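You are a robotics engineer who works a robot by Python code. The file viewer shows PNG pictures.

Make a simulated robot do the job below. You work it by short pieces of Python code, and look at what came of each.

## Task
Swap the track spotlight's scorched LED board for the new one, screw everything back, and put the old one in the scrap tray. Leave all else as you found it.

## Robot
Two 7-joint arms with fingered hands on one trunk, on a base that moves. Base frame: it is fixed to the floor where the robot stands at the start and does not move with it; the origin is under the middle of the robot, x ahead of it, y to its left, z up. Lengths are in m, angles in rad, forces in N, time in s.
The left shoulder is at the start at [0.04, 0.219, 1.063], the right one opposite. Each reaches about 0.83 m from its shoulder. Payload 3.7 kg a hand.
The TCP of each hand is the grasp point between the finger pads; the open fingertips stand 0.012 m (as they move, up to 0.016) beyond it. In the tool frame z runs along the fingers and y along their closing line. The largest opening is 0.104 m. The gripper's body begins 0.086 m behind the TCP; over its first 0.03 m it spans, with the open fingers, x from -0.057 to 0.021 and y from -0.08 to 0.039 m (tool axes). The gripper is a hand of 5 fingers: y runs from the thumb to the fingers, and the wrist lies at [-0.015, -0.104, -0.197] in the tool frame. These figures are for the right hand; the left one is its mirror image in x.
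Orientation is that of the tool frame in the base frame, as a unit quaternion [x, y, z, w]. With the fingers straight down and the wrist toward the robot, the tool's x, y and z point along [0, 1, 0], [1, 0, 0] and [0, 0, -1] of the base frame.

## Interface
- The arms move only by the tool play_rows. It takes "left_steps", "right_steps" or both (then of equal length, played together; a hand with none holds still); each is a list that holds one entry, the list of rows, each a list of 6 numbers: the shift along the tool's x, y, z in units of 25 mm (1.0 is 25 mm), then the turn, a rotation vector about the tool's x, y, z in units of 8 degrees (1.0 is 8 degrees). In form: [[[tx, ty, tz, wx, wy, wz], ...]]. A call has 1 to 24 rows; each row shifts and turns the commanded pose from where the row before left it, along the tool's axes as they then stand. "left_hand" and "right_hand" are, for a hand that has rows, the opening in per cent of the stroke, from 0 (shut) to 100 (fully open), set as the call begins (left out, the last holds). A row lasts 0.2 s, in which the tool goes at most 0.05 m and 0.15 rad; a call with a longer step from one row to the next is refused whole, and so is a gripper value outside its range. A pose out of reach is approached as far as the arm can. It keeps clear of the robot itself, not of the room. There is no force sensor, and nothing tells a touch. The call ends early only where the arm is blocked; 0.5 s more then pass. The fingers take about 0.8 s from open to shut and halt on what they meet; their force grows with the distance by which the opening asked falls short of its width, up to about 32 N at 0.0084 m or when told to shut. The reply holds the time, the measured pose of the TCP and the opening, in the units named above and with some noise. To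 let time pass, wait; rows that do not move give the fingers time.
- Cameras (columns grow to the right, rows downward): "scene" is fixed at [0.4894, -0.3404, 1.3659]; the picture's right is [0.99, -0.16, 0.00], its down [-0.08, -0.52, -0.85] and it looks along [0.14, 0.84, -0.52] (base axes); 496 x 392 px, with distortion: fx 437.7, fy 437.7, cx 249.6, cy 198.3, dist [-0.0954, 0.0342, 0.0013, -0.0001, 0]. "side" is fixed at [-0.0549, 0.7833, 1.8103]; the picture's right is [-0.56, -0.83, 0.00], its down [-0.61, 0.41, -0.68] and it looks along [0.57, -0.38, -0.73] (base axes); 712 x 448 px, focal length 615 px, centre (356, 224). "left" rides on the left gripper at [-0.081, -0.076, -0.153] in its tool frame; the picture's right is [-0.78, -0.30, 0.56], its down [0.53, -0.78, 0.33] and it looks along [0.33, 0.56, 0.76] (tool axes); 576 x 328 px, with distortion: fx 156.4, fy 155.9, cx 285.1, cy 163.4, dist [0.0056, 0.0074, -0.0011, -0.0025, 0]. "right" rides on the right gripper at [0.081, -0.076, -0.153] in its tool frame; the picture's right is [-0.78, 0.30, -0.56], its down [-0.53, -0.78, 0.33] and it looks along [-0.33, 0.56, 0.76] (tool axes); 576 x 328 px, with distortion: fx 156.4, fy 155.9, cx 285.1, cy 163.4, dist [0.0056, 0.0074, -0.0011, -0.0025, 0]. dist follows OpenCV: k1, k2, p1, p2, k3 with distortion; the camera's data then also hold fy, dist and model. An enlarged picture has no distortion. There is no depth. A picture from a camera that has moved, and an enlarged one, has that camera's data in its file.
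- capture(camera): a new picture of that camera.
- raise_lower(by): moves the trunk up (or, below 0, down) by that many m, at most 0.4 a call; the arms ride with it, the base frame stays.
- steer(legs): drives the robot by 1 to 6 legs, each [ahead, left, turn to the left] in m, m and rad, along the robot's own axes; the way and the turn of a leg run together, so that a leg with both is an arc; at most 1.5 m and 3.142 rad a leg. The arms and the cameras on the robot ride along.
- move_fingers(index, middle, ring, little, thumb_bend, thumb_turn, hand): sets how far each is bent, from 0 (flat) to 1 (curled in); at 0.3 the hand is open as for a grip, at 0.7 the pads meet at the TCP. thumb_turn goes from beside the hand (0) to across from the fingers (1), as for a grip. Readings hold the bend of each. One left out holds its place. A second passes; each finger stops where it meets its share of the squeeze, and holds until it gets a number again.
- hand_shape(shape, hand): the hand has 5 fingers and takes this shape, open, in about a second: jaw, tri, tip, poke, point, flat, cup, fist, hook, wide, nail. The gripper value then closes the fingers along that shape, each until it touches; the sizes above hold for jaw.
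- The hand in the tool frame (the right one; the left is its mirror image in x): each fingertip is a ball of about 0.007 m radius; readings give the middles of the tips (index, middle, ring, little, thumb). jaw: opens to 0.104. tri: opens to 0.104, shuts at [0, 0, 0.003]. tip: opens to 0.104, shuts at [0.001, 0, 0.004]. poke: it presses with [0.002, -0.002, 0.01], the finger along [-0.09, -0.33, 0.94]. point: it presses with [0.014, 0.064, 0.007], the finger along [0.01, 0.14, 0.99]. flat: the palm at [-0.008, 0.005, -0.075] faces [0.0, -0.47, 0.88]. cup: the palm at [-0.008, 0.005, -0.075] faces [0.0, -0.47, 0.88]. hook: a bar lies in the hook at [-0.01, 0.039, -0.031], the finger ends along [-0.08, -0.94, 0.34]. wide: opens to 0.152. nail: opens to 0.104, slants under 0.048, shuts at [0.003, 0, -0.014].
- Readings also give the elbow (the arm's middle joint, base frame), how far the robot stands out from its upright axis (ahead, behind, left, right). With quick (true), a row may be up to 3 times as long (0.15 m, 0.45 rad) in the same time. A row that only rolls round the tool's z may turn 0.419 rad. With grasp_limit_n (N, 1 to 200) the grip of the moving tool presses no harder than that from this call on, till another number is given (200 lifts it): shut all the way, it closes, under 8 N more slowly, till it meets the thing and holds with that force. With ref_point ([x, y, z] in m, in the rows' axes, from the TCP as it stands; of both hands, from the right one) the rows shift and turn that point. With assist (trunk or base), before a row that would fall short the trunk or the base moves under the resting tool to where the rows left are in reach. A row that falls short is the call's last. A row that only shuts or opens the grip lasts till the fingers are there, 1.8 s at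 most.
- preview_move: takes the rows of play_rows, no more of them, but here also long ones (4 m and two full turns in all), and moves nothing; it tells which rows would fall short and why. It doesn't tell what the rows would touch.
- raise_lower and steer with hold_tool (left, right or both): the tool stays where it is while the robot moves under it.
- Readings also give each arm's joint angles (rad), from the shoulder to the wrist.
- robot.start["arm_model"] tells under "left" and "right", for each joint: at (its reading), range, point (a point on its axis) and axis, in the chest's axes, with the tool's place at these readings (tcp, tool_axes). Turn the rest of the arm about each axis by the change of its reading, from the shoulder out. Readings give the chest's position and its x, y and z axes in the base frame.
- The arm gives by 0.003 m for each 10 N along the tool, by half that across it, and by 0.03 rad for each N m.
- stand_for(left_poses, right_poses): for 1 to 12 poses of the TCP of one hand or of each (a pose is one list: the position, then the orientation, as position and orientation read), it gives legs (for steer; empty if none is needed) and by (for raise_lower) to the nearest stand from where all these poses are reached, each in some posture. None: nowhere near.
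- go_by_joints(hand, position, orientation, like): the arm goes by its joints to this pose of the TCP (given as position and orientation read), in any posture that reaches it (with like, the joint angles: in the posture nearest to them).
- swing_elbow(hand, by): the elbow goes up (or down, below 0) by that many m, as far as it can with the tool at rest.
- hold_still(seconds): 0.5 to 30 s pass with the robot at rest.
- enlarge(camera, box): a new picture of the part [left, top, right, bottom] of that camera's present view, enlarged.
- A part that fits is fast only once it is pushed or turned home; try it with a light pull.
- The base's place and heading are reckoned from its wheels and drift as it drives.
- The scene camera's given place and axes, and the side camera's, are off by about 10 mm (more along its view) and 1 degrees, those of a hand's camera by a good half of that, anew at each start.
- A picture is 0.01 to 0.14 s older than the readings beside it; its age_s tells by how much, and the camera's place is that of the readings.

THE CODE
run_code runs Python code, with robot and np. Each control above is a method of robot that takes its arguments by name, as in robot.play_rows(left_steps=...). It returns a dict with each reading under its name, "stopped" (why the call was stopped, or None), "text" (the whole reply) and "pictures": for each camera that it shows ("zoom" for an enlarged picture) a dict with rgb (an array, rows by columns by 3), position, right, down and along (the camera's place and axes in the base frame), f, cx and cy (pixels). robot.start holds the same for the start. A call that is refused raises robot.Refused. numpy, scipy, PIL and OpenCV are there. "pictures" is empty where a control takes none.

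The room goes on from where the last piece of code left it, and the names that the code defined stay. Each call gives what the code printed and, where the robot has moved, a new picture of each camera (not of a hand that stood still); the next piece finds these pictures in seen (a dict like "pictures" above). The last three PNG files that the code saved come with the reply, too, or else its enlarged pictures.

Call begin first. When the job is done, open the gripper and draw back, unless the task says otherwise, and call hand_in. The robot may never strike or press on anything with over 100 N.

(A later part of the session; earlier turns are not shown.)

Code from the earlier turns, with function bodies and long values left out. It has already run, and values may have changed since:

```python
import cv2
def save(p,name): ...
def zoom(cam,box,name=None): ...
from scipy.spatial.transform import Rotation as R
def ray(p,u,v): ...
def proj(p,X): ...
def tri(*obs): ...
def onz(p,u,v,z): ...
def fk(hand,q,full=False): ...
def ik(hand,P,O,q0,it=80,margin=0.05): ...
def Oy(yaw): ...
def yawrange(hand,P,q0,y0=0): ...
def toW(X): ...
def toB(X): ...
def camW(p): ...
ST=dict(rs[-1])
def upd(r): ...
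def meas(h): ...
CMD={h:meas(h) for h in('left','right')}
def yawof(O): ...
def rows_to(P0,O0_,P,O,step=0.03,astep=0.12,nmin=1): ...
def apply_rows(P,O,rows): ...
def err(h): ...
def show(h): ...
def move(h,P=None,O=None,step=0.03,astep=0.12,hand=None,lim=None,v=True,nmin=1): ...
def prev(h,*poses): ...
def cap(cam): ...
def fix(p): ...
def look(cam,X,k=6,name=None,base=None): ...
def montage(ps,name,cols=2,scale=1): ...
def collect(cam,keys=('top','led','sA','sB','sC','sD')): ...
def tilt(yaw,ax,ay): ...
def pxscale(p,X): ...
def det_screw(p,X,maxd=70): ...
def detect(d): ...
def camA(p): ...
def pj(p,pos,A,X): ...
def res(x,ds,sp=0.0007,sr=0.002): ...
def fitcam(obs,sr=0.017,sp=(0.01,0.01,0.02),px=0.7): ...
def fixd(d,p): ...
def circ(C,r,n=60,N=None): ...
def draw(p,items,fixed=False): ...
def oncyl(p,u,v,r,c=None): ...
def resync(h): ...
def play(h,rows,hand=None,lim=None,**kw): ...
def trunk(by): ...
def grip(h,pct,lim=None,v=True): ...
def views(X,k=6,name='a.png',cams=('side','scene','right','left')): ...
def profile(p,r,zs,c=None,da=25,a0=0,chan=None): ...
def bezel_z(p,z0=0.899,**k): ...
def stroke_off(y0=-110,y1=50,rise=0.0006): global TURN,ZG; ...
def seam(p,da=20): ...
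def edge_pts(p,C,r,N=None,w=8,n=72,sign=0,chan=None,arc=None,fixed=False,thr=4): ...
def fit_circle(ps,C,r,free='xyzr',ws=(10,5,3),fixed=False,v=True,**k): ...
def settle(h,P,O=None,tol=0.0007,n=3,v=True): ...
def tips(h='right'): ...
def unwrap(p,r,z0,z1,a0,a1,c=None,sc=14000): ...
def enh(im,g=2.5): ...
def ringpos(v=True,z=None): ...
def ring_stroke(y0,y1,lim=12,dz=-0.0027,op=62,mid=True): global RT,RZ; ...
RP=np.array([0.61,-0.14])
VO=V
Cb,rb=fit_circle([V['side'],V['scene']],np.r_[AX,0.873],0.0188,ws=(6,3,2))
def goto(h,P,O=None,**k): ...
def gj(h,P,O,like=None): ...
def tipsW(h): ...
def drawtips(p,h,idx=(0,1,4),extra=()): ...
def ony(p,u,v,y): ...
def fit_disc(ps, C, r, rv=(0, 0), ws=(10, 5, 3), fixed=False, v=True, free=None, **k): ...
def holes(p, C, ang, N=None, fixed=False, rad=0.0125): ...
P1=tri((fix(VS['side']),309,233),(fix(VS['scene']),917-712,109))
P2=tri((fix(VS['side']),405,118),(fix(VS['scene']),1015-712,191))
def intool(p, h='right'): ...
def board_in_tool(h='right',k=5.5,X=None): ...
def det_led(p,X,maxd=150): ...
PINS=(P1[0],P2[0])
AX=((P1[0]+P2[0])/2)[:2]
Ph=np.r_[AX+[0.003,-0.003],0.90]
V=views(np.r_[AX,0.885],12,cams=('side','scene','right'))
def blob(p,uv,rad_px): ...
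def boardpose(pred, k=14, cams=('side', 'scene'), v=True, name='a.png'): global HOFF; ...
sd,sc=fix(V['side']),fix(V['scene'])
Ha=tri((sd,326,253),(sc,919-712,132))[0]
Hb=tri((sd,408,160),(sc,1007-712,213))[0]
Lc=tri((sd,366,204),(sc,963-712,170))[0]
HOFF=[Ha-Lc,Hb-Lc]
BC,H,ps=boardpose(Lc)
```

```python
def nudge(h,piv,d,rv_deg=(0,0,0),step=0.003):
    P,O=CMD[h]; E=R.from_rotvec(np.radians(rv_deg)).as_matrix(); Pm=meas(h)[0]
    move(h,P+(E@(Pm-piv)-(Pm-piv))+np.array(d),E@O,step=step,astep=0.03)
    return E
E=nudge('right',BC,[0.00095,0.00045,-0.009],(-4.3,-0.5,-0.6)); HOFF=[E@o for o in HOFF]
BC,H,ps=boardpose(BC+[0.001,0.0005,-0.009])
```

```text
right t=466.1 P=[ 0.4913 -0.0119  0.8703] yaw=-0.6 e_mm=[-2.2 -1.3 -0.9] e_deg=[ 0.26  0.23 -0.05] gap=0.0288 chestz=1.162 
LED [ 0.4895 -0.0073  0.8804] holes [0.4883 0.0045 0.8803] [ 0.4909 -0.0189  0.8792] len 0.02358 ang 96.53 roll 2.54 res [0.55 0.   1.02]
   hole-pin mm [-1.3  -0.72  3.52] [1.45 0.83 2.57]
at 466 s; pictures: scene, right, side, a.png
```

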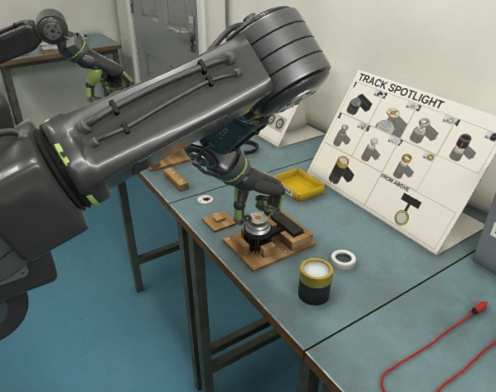

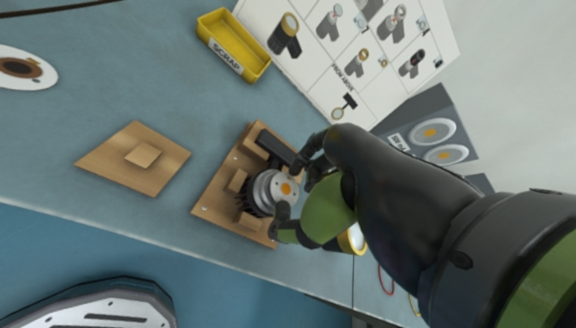

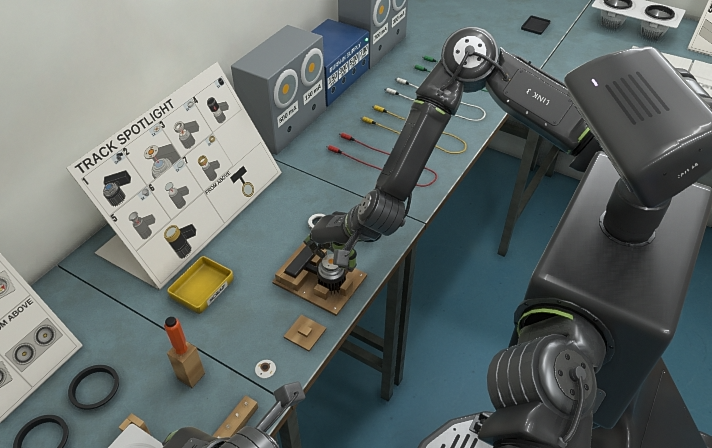

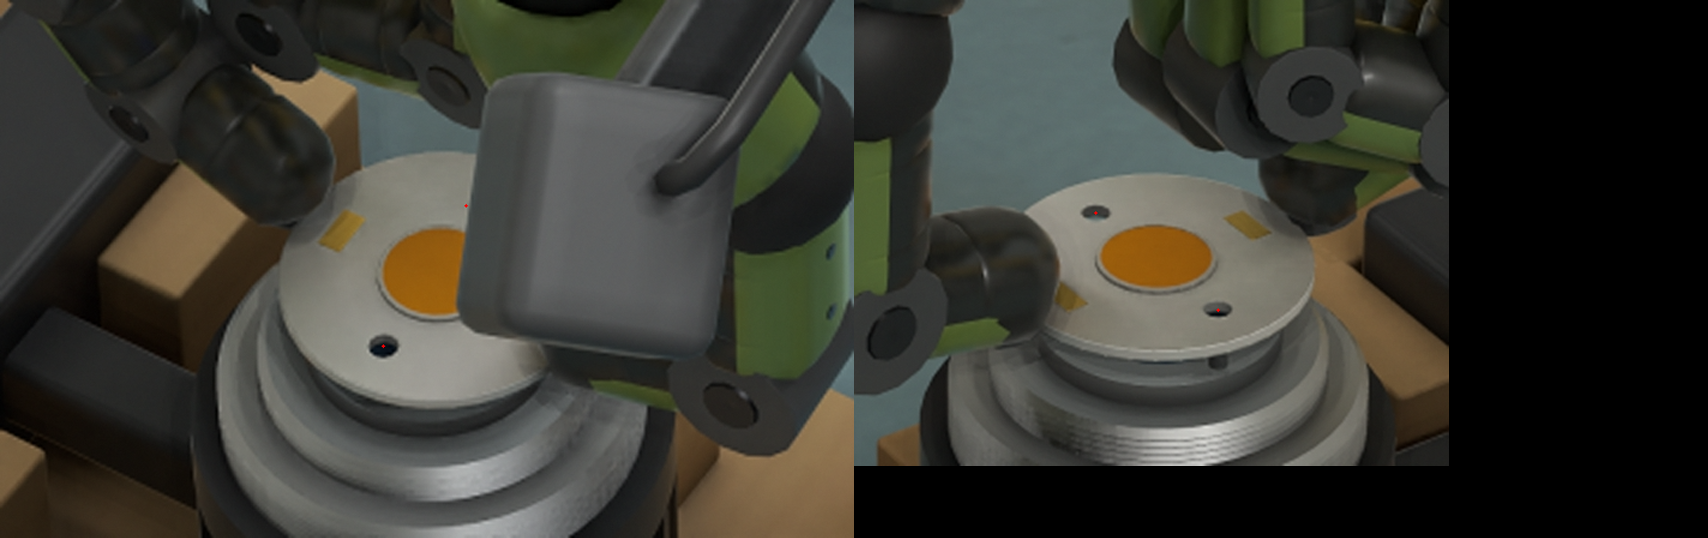

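```python
def boardpose2(A0,B0,name='a.png'):
    ps=[look(c,(A0+B0)/2,k=14) for c in('side','scene')]; qs=[fix(p) for p in ps]
    uvs=[blob(p,proj(q,A0)[0],0.00175*pxscale(p,A0)) for p,q in zip(ps,qs)]
    A,e=tri(*[(q,*uv) for q,uv in zip(qs,uvs)])
    uvb=blob(ps[1],proj(qs[1],B0+A-A0)[0],0.00175*pxscale(ps[1],B0)); o,d=ray(qs[1],*uvb)
    b=(o-A)@d; t=-b-np.sqrt(b*b-((o-A)@(o-A)-0.025**2)); B=o+t*d
    print('A-pin',((A-PINS[0])*1000).round(2),'B-pin',((B-PINS[1])*1000).round(2),'res',round(e[0]*1000,2))
    ims=[np.asarray(p['rgb']).astype(np.uint8).copy() for p in ps]
    for im,uv in zip(ims+[ims[1]],uvs+[uvb]): cv2.circle(im,(int(uv[0]*8),int(uv[1]*8)),6,(255,0,0),-1,shift=3)
    pr=look('right',(A0+B0)/2,k=6)
    montage(ims+[pr],name,scale=1.2); return A,B
A,B=boardpose2(H[0],H[0]+[0,-0.025,0])
for i in range(3):
    e=((A-PINS[0])+(B-PINS[1]))/2; d=A-B; dyaw=89.85-np.degrees(np.arctan2(d[1],d[0]))
    if np.abs(e[:2]).max()<0.0003 and abs(dyaw)<0.8: break
    dd=np.r_[-e[:2]*0.8,0.0037-e[2] if abs(0.0037-e[2])>0.0007 else 0]
    nudge('right',(A+B)/2,dd,(0,0,dyaw if abs(dyaw)>0.5 else 0))
    A,B=boardpose2(A+dd*0.7,B+dd*0.7)
```

```text
A-pin [-1.37 -0.67  3.59] B-pin [-0.77 -0.71  3.62] res 0.03
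right t=466.8 P=[ 0.4918 -0.0084  0.8693] yaw=-1.6 e_mm=[-2.5  1.8 -1.9] e_deg=[0.17 0.13 0.34] gap=0.0288 chestz=1.1603 
A-pin [0.23 0.41 3.12] B-pin [0.39 0.37 3.19] res 0.02
right t=467.4 P=[ 0.4912 -0.0103  0.8693] yaw=-1.6 e_mm=[-2.8  0.2 -1.9] e_deg=[0.17 0.13 0.34] gap=0.0288 chestz=1.1619 
A-pin [ 0.14 -0.52  3.46] B-pin [ 0.33 -0.56  3.52] res 0.01
right t=468.0 P=[ 0.4914 -0.0102  0.8695] yaw=-1.6 e_mm=[-2.5 -0.1 -1.7] e_deg=[0.17 0.13 0.34] gap=0.0288 chestz=1.1632 
A-pin [ 0.25 -0.4   3.87] B-pin [ 0.45 -0.45  3.92] res 0.01
at 468 s; pictures: scene, side, a.png
```

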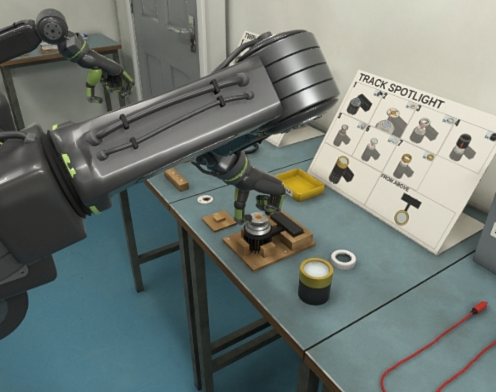

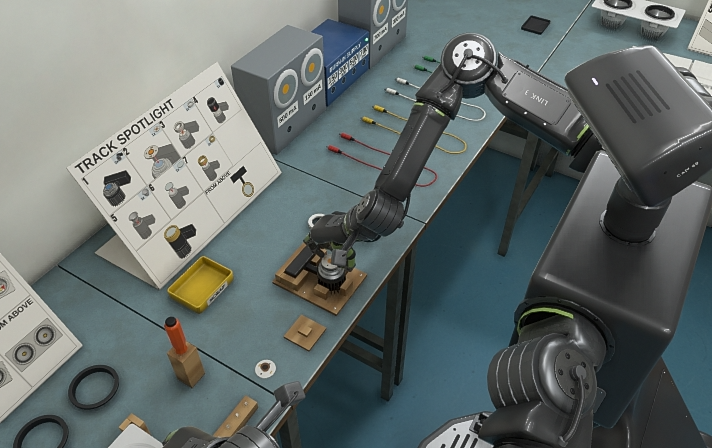

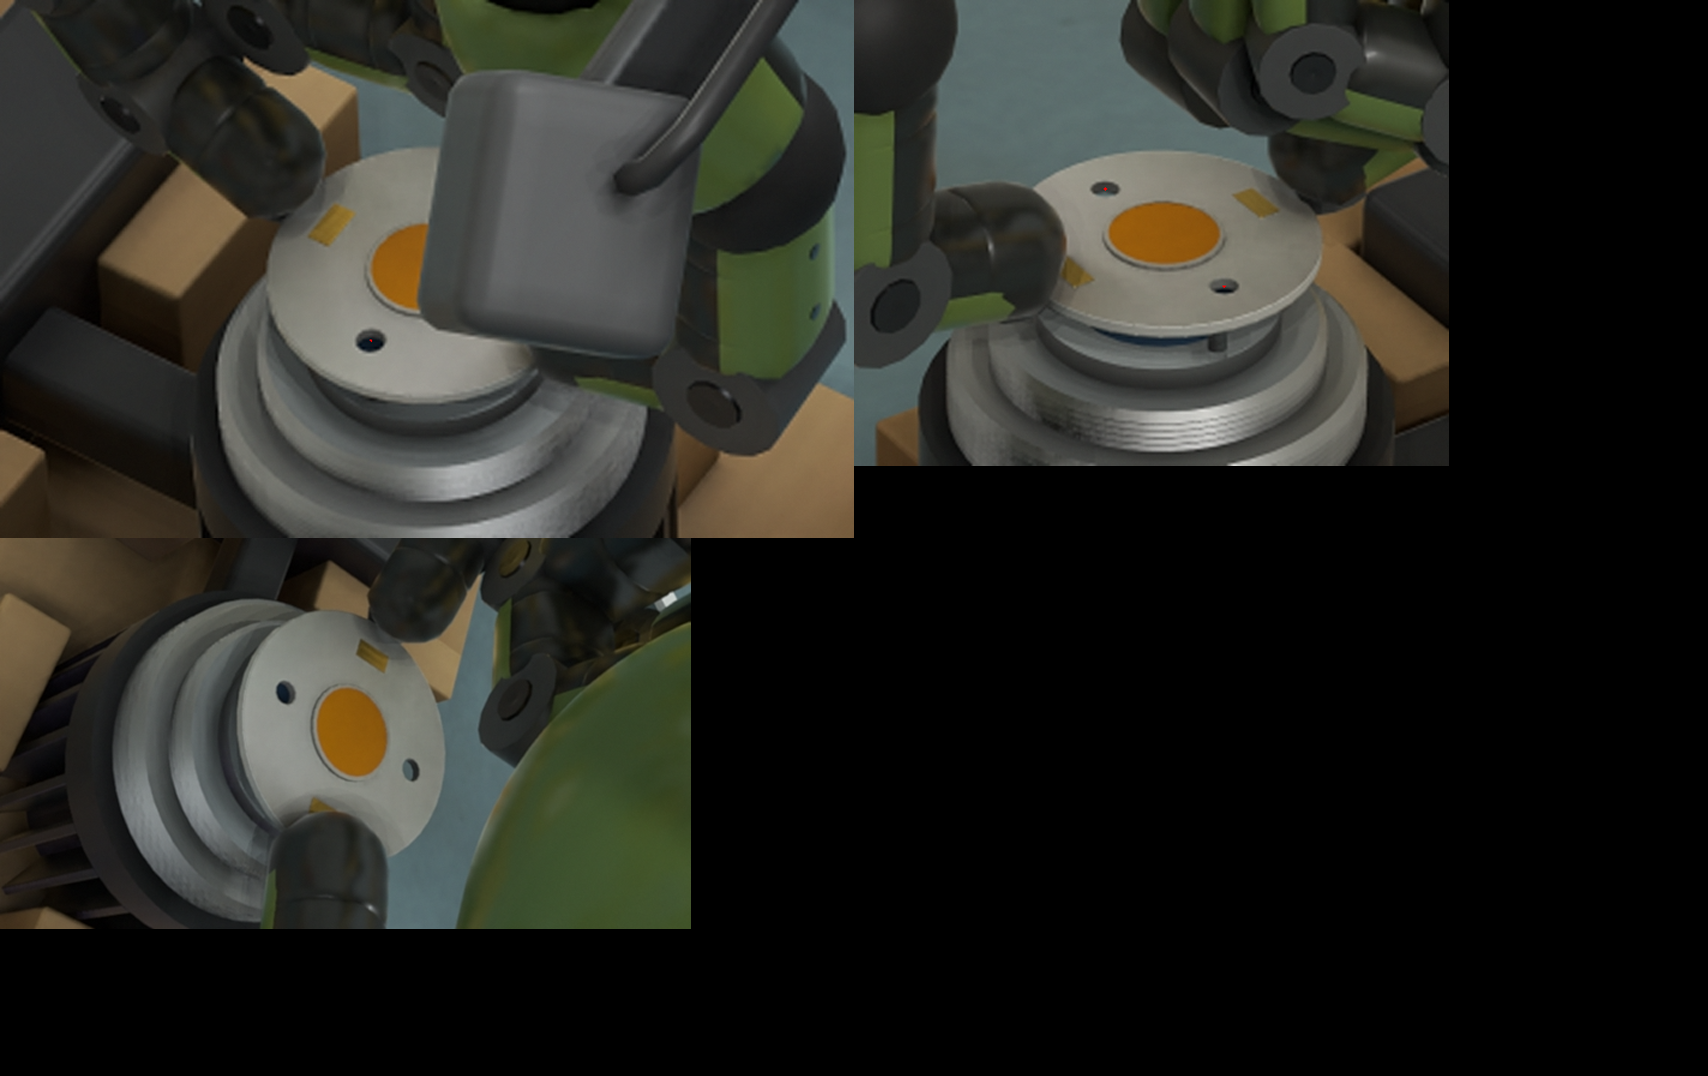

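```python
dd=np.array([-0.0002,0.0002,-0.0018]); nudge('right',(A+B)/2,dd,step=0.001); A,B=boardpose2(A+dd,B+dd)
e=((A-PINS[0])+(B-PINS[1]))/2
if np.linalg.norm(e[:2])<0.0009:
    dd=np.r_[-e[:2]*0.3,-0.002]; nudge('right',(A+B)/2,dd,step=0.001); A,B=boardpose2(A+dd,B+dd)
```

```text
right t=468.7 P=[ 0.4907 -0.0099  0.8703] yaw=-1.6 e_mm=[-2.9 -0.   0.9] e_deg=[0.2  0.29 0.33] gap=0.0288 chestz=1.1633 
A-pin [-0.88  0.05  2.48] B-pin [-0.72  0.01  2.64] res 0.02
right t=469.7 P=[ 0.4925 -0.0088  0.866 ] yaw=-1.6 e_mm=[-1.3  1.  -1.4] e_deg=[0.2  0.29 0.33] gap=0.0288 chestz=1.1661 
A-pin [ 0.55  0.67 -0.31] B-pin [ 0.74  0.63 -0.14] res 0.0
at 470 s; pictures: scene, right, side, a.png
```

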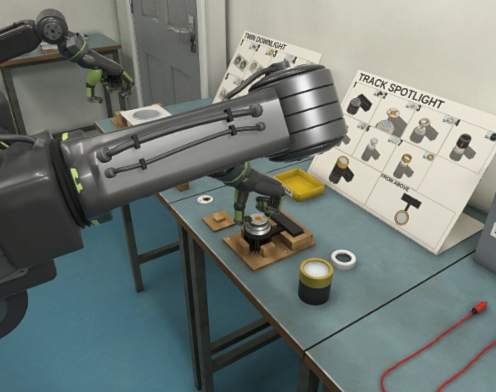

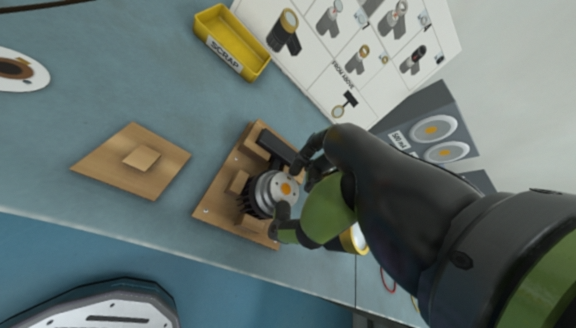

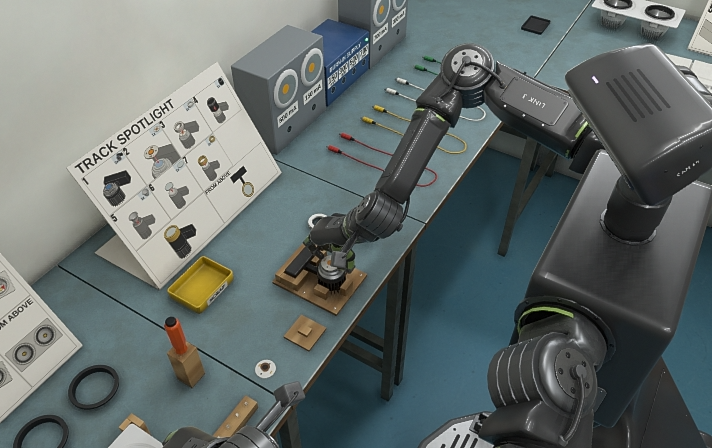

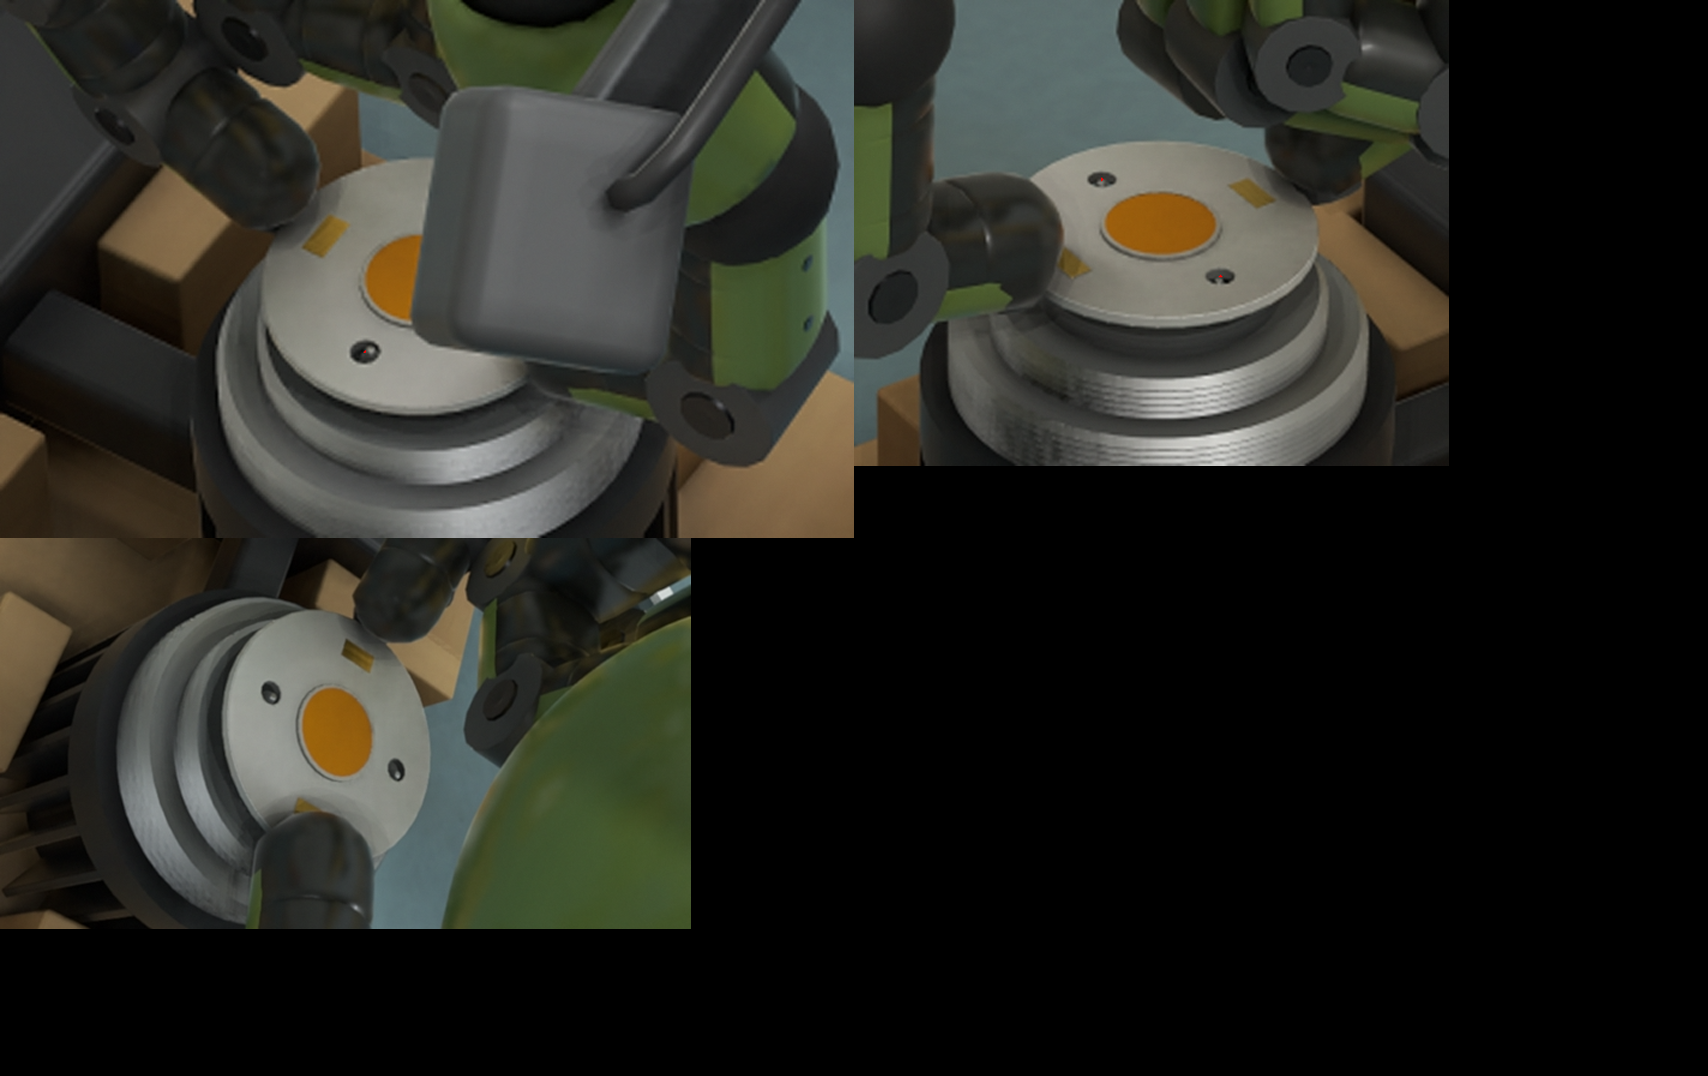

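```python
nudge('right',(A+B)/2,[-0.0003,-0.0003,-0.003],step=0.001)
pa=look('scene',np.r_[AX,0.873],k=14)
grip('right',44)
pb=look('scene',np.r_[AX,0.873],k=14)
move('right',CMD['right'][0]+[0,0,0.015],step=0.003)
move('right',np.r_[AX,0.95],-90,step=0.015)
V=views(np.r_[AX,0.868],12,cams=('side','scene','right'))
montage([pa,pb],'b.png')
Cb2,_=fit_circle([V['side'],V['scene']],np.r_[AX,0.8732],0.019,free='xyz',ws=(6,3,2))
Cd,rv=fit_disc([V['side'],V['scene']],Cb2,0.019,ws=(4,2))
Cd,rv=fit_disc([VO['side'],VO['scene']],Cb,0.019,ws=(4,2))
```

```text
right t=470.9 P=[ 0.4926 -0.0103  0.8642] yaw=-1.6 e_mm=[-1.  -0.1 -0.2] e_deg=[0.2  0.29 0.33] gap=0.0292 chestz=1.1626 
right t=472.2 P=[ 0.4924 -0.0102  0.8638] yaw=-1.6 e_mm=[-1.2 -0.  -0.6] e_deg=[0.2  0.29 0.33] gap=0.0467 chestz=1.1627 
   tips [[0.0017, 0.0298, -0.014], [-0.009, -0.0031, -0.0485], [0.0009, -0.0311, -0.0151]] [0.61, 0.93, 0.96, 0.97, 0.39, 1.0]
right t=473.5 P=[ 0.4921 -0.0091  0.8793] yaw=-1.6 e_mm=[-1.5  1.1 -0.1] e_deg=[0.2  0.29 0.33] gap=0.0467 chestz=1.1627 
right t=476.6 P=[ 0.4878 -0.0076  0.9487] yaw=-90.0 e_mm=[-1.7 -0.4 -1.3] e_deg=[ 0.19  0.31 -0.02] gap=0.0467 chestz=1.1658 
circle [ 0.4892 -0.0077  0.8732] 0.019 n [72, 72] med mm 0.055
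disc [ 0.4892 -0.0077  0.8732] tilt [ 0.4 -0.3] n [72, 72] med 0.051
disc [ 0.4894 -0.006   0.8732] tilt [ 0.4 -0.3] n [72, 72] med 0.049
at 477 s; pictures: scene, right, side, a.png, b.png
```

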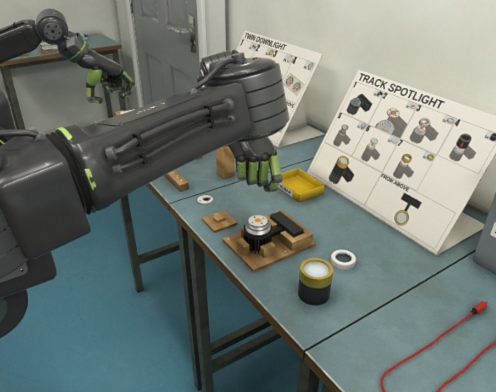

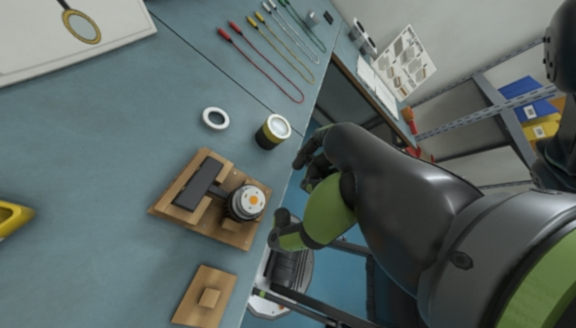

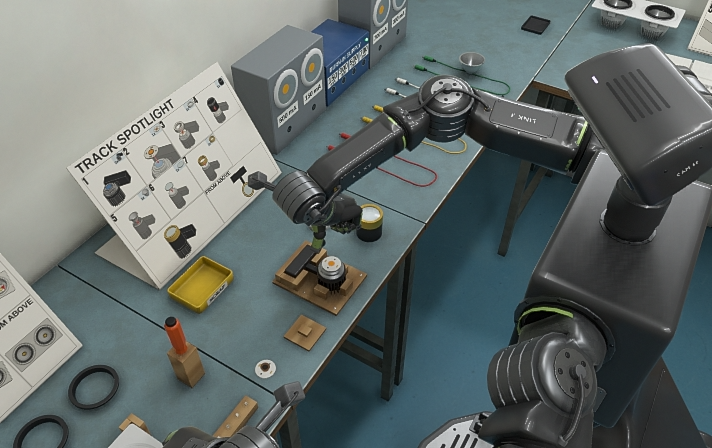

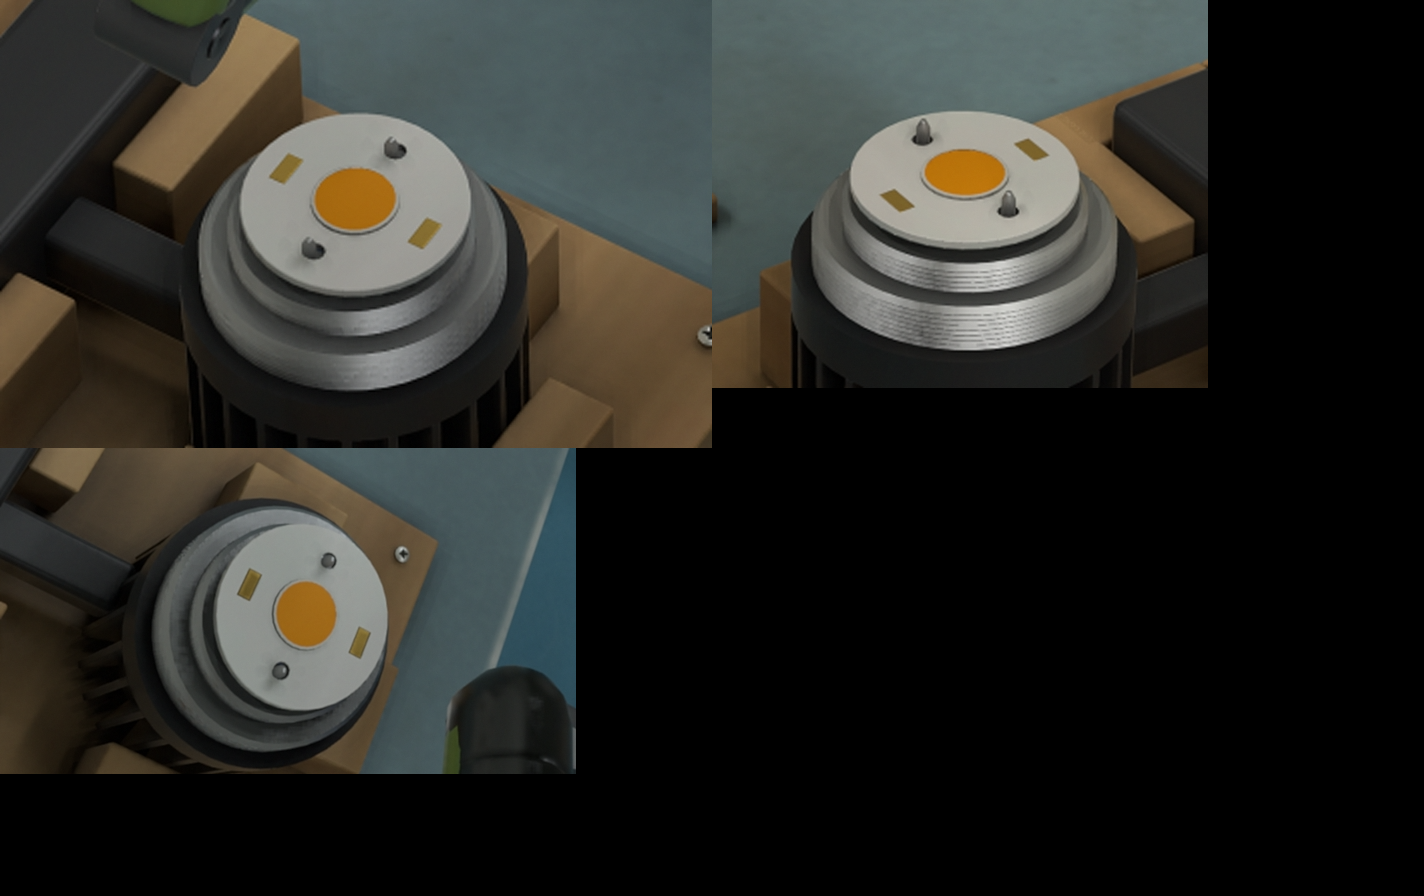

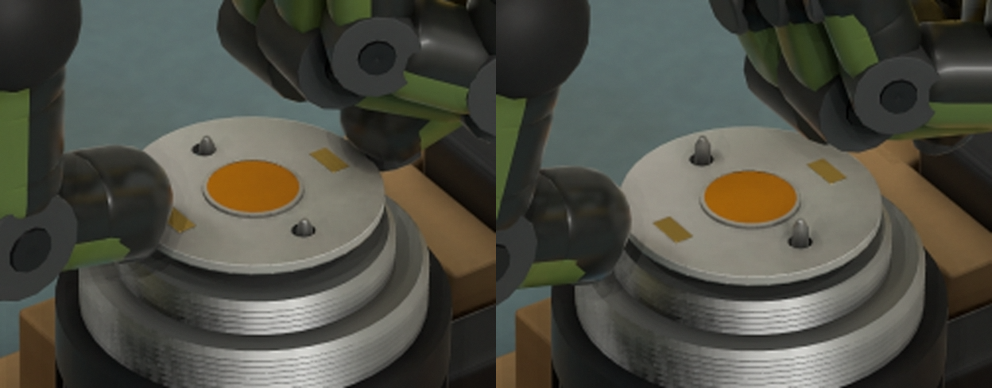

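```python
a=tri((fix(V['side']),310,237),(fix(V['scene']),923-712,119));b=tri((fix(V['side']),392,137),(fix(V['scene']),1008-712,191));print(a,b)
AX=((a[0]+b[0])/2)[:2]; print(AX)
upd(robot.hand_shape(shape='tri',hand='right'))
resync('right'); move('right',[0.55,-0.07,0.97],-20,hand=64)
Vr=views(np.r_[RP,0.812],10,name='b.png',cams=('side','scene'))
Cr,_=fit_circle([Vr['side'],Vr['scene']],np.r_[RP+[0.001,0.0005],0.815],0.01657,free='xyz',ws=(12,6,3))
montage([draw(Vr[c],[circ(Cr,0.01657),circ(Cr,0.0238)]) for c in Vr],'b.png')
```

```text
(array([0.4895, 0.0052, 0.877 ]), [4.396736308853647e-05, 4.396736308852808e-05]) (array([ 0.4895, -0.0198,  0.8769]), [0.00011807552359879798, 0.00011807552359855935])
[ 0.4895 -0.0073]
right t=480.3 P=[ 0.5524 -0.0693  0.9702] yaw=-19.6 e_mm=[2.4 0.7 0.2] e_deg=[-0.04  0.11  0.45] gap=0.0678 chestz=1.1636 
circle [ 0.6079 -0.1378  0.8148] 0.01657 n [72, 72] med mm 0.062
at 480 s; pictures: scene, right, side, b.png
```

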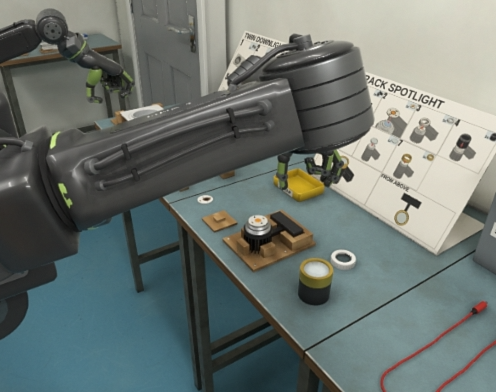

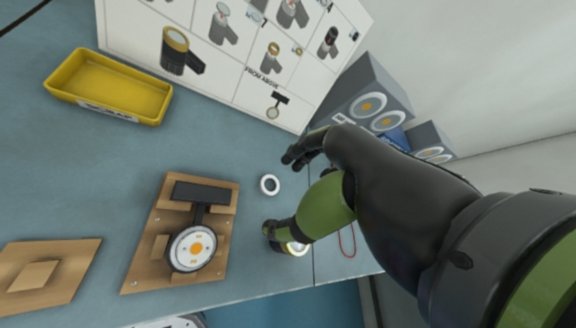

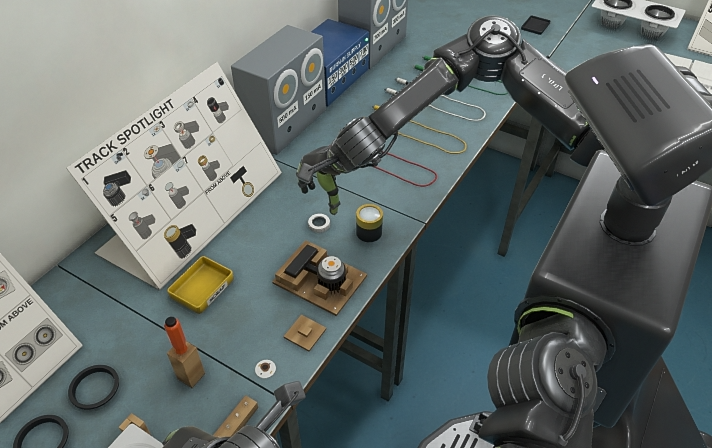

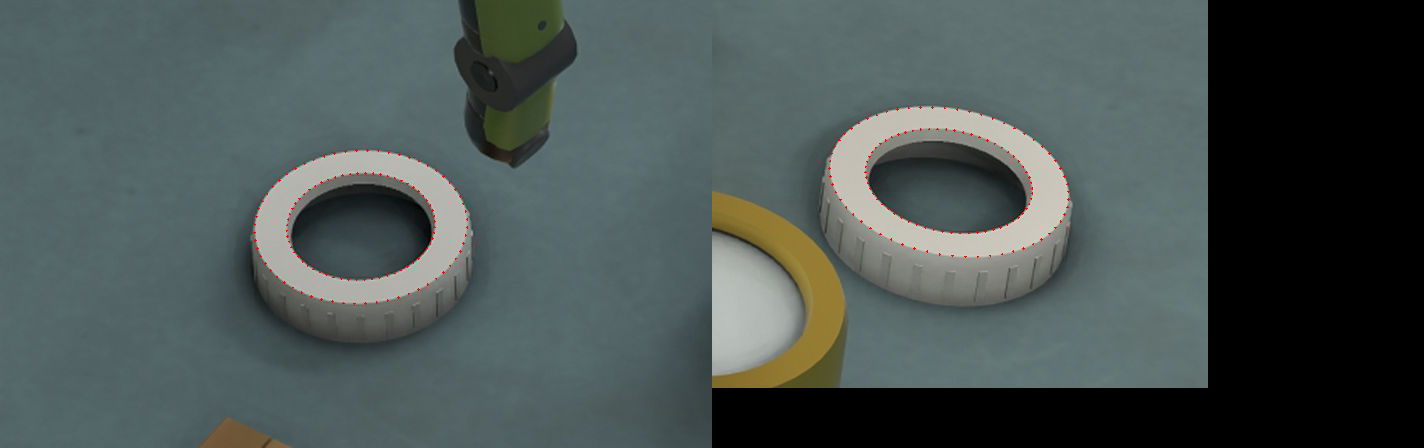

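```python
def fine(h,P,tol=0.0008,n=4,g=0.6,v=True):
    P=np.array(P,float)
    for i in range(n):
        e=P-meas(h)[0]
        if np.abs(e).max()<tol: break
        move(h,CMD[h][0]+g*e,v=False)
    if v: print('fine',h,meas(h)[0],((meas(h)[0]-P)*1000).round(1))
def approach(h,P,O,dz=0.012,step=0.015):
    P=np.array(P,float); move(h,P+[0,0,dz],O,step=step,v=False)
    e=P+[0,0,dz]-meas(h)[0]; move(h,P+0.8*e,O,step=0.004,v=False); fine(h,P)
move('right',np.r_[Cr[:2],0.90],-45)
approach('right',np.r_[Cr[:2],0.8122],-45)
grip('right',0,lim=8); upd(robot.hold_still(seconds=0.5)); show('right'); print(tips())
move('right',CMD['right'][0]+[0,0,0.02],step=0.005)
Vr=views(np.r_[Cr[:2],0.83],10,cams=('side','scene','right'))
```

```text
right t=481.6 P=[ 0.6086 -0.1366  0.8994] yaw=-44.9 e_mm=[ 0.7  1.2 -0.6] e_deg=[0.21 0.15 0.07] gap=0.0678 chestz=1.1648 
fine right [ 0.6071 -0.1382  0.8121] [-0.8 -0.4 -0.1]
right t=486.0 P=[ 0.6073 -0.1382  0.8121] yaw=-44.8 e_mm=[-0.  -0.2 -0. ] e_deg=[0.09 0.13 0.23] gap=0.043 chestz=1.1648 
   tips [[0.0092, 0.0278, 0.004], [-0.0088, 0.0277, 0.0042], [0.0006, -0.0307, 0.0024]] [0.54, 0.55, 0.96, 0.97, 0.53, 1.0]
right t=486.5 P=[ 0.6071 -0.1382  0.812 ] yaw=-44.8 e_mm=[-0.2 -0.3 -0.1] e_deg=[0.09 0.13 0.23] gap=0.0421 chestz=1.1648 
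[[0.0089, 0.0266, 0.004], [-0.0089, 0.0262, 0.0036], [0.0006, -0.0307, 0.0024]]
right t=487.7 P=[ 0.608  -0.1378  0.8337] yaw=-44.8 e_mm=[0.7 0.2 1.6] e_deg=[0.21 0.15 0.23] gap=0.0416 chestz=1.1648
at 488 s; pictures: scene, right, side, a.png
```

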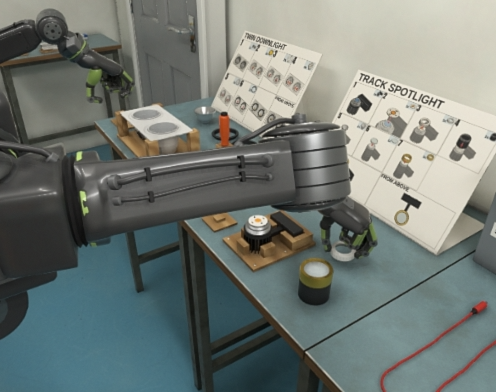

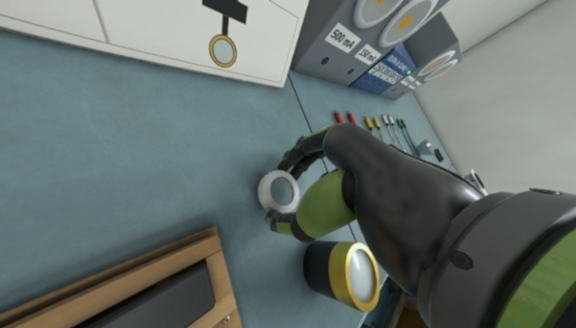

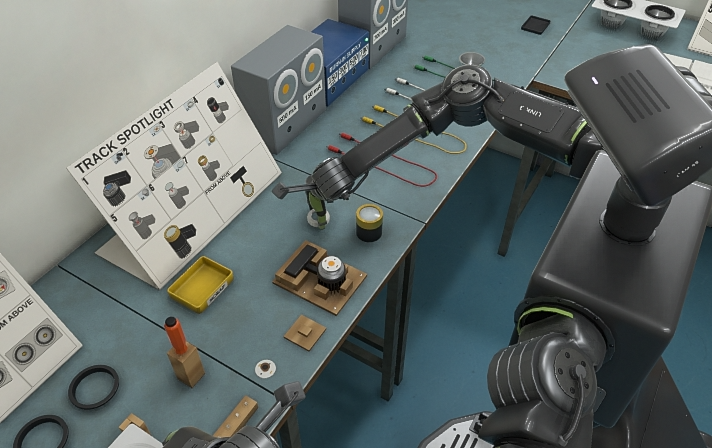

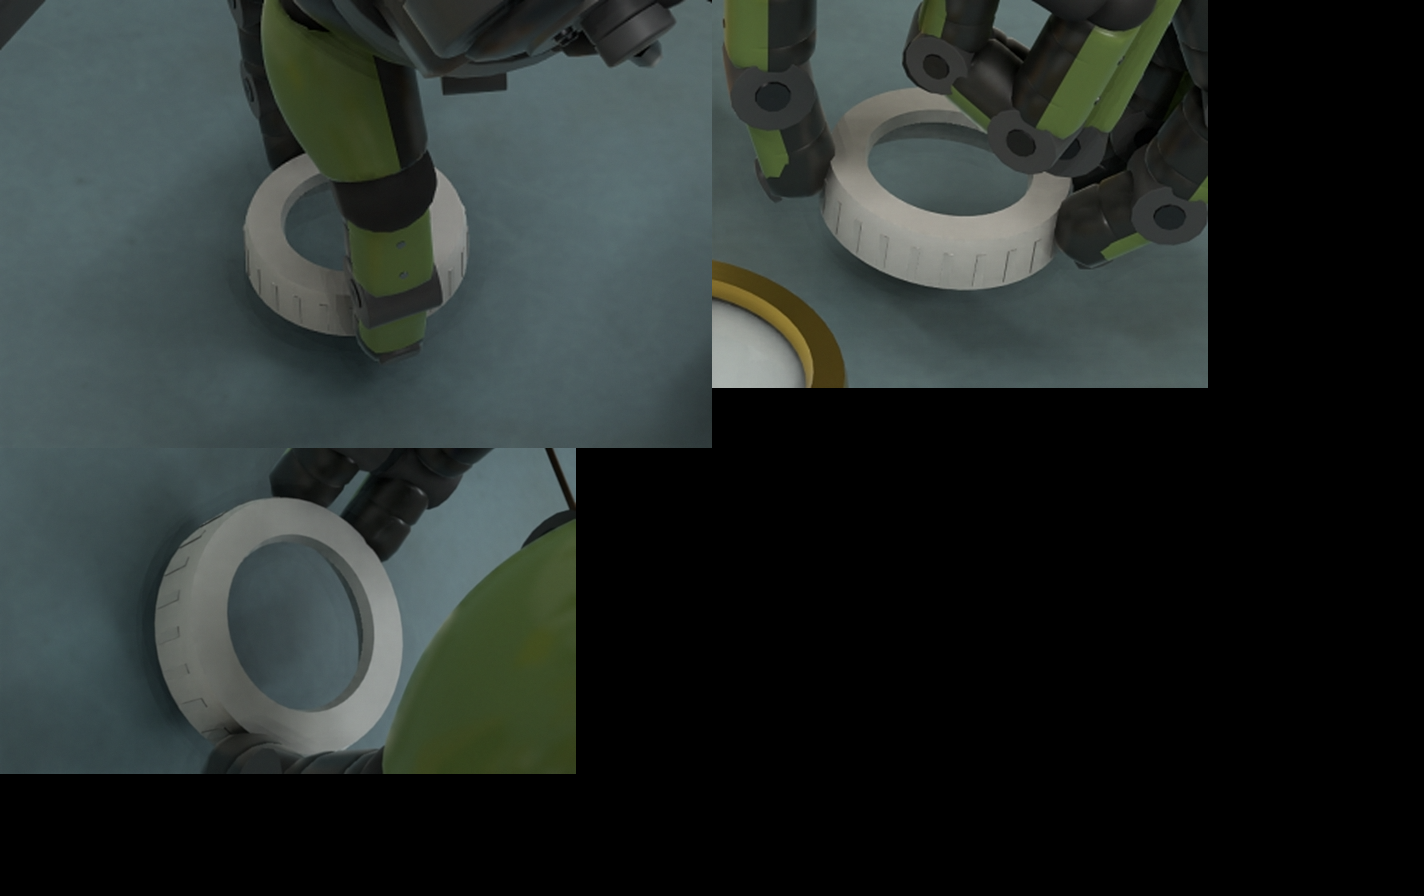

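```python
move('right',CMD['right'][0]*[1,1,0]+[0,0,0.92],step=0.015)
move('right',np.r_[AX,0.92],10,step=0.015,astep=0.08)
move('right',np.r_[AX,0.893],10,step=0.006)
print(toW(ST['right_elbow']))
upd(robot.swing_elbow(hand='right',by=float(1.27-toW(ST['right_elbow'])[2]))); show('right')
V=views(np.r_[AX,0.888],11,cams=('side','scene','right'))
C0=meas('right')[0]+[0,0,0.0028]+meas('right')[1]@[0,-0.0015,0]
Cd,rv=fit_disc([V['side'],V['scene']],C0,0.01657,ws=(12,6,3))
montage([draw(V[c],[circ(Cd,r,N=R.from_rotvec([*rv,0]).as_matrix()) for r in(0.01657,0.0238)]) for c in V],'a.png')
```

```text
right t=489.3 P=[ 0.6071 -0.1385  0.9199] yaw=-44.8 e_mm=[-0.2 -0.5 -0.1] e_deg=[0.21 0.15 0.23] gap=0.0416 chestz=1.164 
right t=492.3 P=[ 0.4887 -0.0064  0.9195] yaw=10.1 e_mm=[-0.8  0.9 -0.5] e_deg=[0.27 0.21 0.09] gap=0.0416 chestz=1.164 
right t=493.5 P=[ 0.489  -0.0089  0.8927] yaw=10.0 e_mm=[-0.6 -1.6 -0.3] e_deg=[ 0.27  0.21 -0.01] gap=0.042 chestz=1.1639 
[ 0.3487 -0.3138  1.2005]
right t=494.4 P=[ 0.489  -0.0077  0.892 ] yaw=10.0 e_mm=[-0.5 -0.4 -1. ] e_deg=[ 0.18  0.14 -0.01] gap=0.042 chestz=1.1613 
disc [ 0.4866 -0.0062  0.8953] tilt [ 1. -0.] n [66, 59] med 0.081
at 494 s; pictures: scene, right, side, a.png
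```

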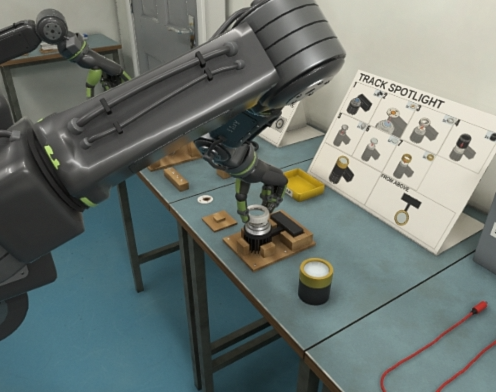

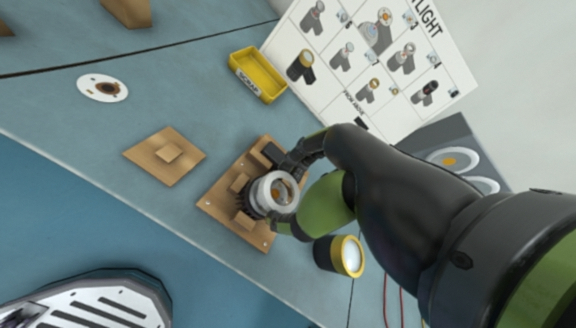

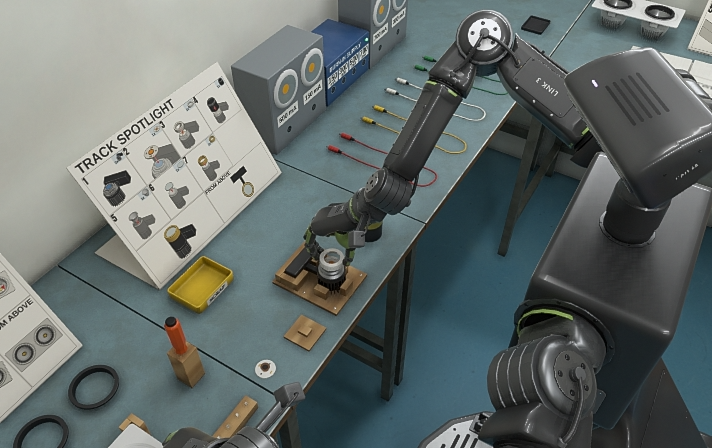

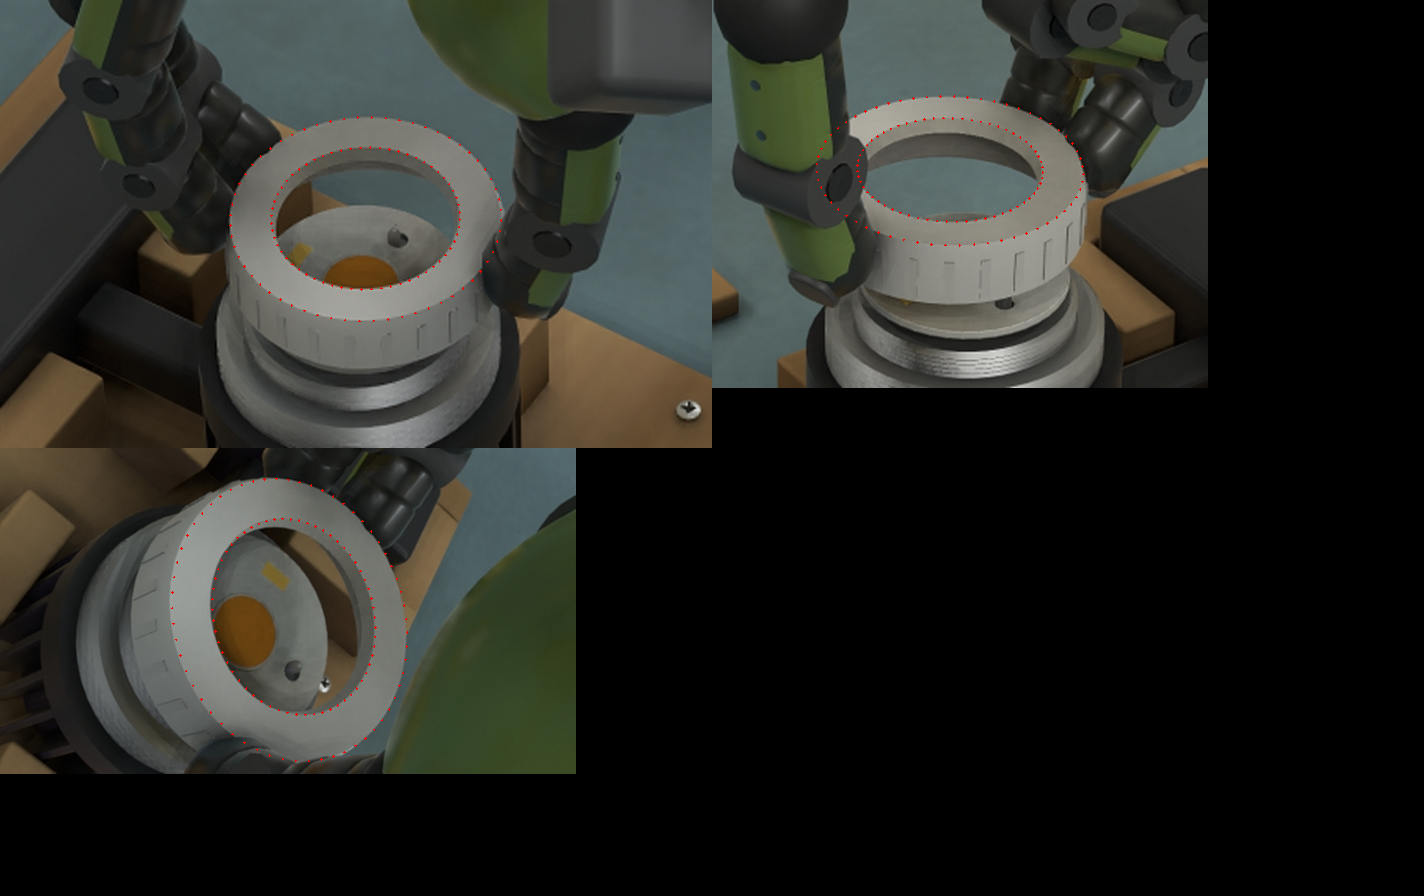

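```python
def ringpose(C0,name='a.png',v=True):
    ps=[look(c,C0-[0,0,0.006],k=11) for c in('side','scene')]
    C,rv=fit_disc(ps,C0,0.01657,ws=(12,6,3),v=False)
    if v: print('ring',C.round(5),'off',((C[:2]-AX)*1000).round(2),'tilt',np.degrees(rv).round(1))
    montage([draw(p,[circ(C,r,N=R.from_rotvec([*rv,0]).as_matrix()) for r in(0.01657,)]) for p in ps],name); return C,rv
C=Cd
for z in(0.889,0.8875,0.8875,0.8835,0.881):
    e=np.r_[AX,z]-C
    if z<0.887 and np.linalg.norm(e[:2])>0.0011: print('not centred'); break
    if z==0.8875 and np.abs(e).max()<0.0005: continue
    d=e*[0.8,0.8,1] if z!=0.889 else e
    move('right',CMD['right'][0]+d,step=0.002); C,rv=ringpose(C+d)
```

```text
right t=495.5 P=[ 0.4931 -0.0094  0.8865] yaw=10.0 e_mm=[ 0.7 -1.1 -0.2] e_deg=[ 0.27  0.21 -0.01] gap=0.042 chestz=1.1628 
ring [ 0.4903 -0.0083  0.8892] off [ 0.79 -1.05] tilt [1.  0.2]
right t=496.2 P=[ 0.4917 -0.0089  0.8844] yaw=10.0 e_mm=[-0.2 -1.3 -0.6] e_deg=[ 0.11  0.23 -0.01] gap=0.0412 chestz=1.1619 
ring [ 0.4899 -0.008   0.8864] off [ 0.34 -0.69] tilt [1. 0.]
right t=496.9 P=[ 0.4925 -0.0083  0.8849] yaw=10.0 e_mm=[ 0.9 -1.3 -1.3] e_deg=[ 0.18  0.14 -0.01] gap=0.0412 chestz=1.1621 
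ring [ 0.489  -0.0066  0.8881] off [-0.49  0.65] tilt [ 1.3 -0.2]
right t=498.0 P=[ 0.4935 -0.0076  0.8813] yaw=10.0 e_mm=[ 1.6 -0.1 -0.2] e_deg=[ 0.18  0.14 -0.01] gap=0.0412 chestz=1.1621 
ring [ 0.4894 -0.0074  0.8841] off [-0.13 -0.11] tilt [ 1.3 -0.2]
right t=498.6 P=[ 0.4922 -0.0076  0.8783] yaw=10.0 e_mm=[ 0.2 -0.2 -0.2] e_deg=[ 0.27  0.21 -0.01] gap=0.0412 chestz=1.1621 
ring [ 0.4893 -0.0071  0.8805] off [-0.19  0.2 ] tilt [ 0.9 -0.1]
at 499 s; pictures: scene, right, side, a.png
```

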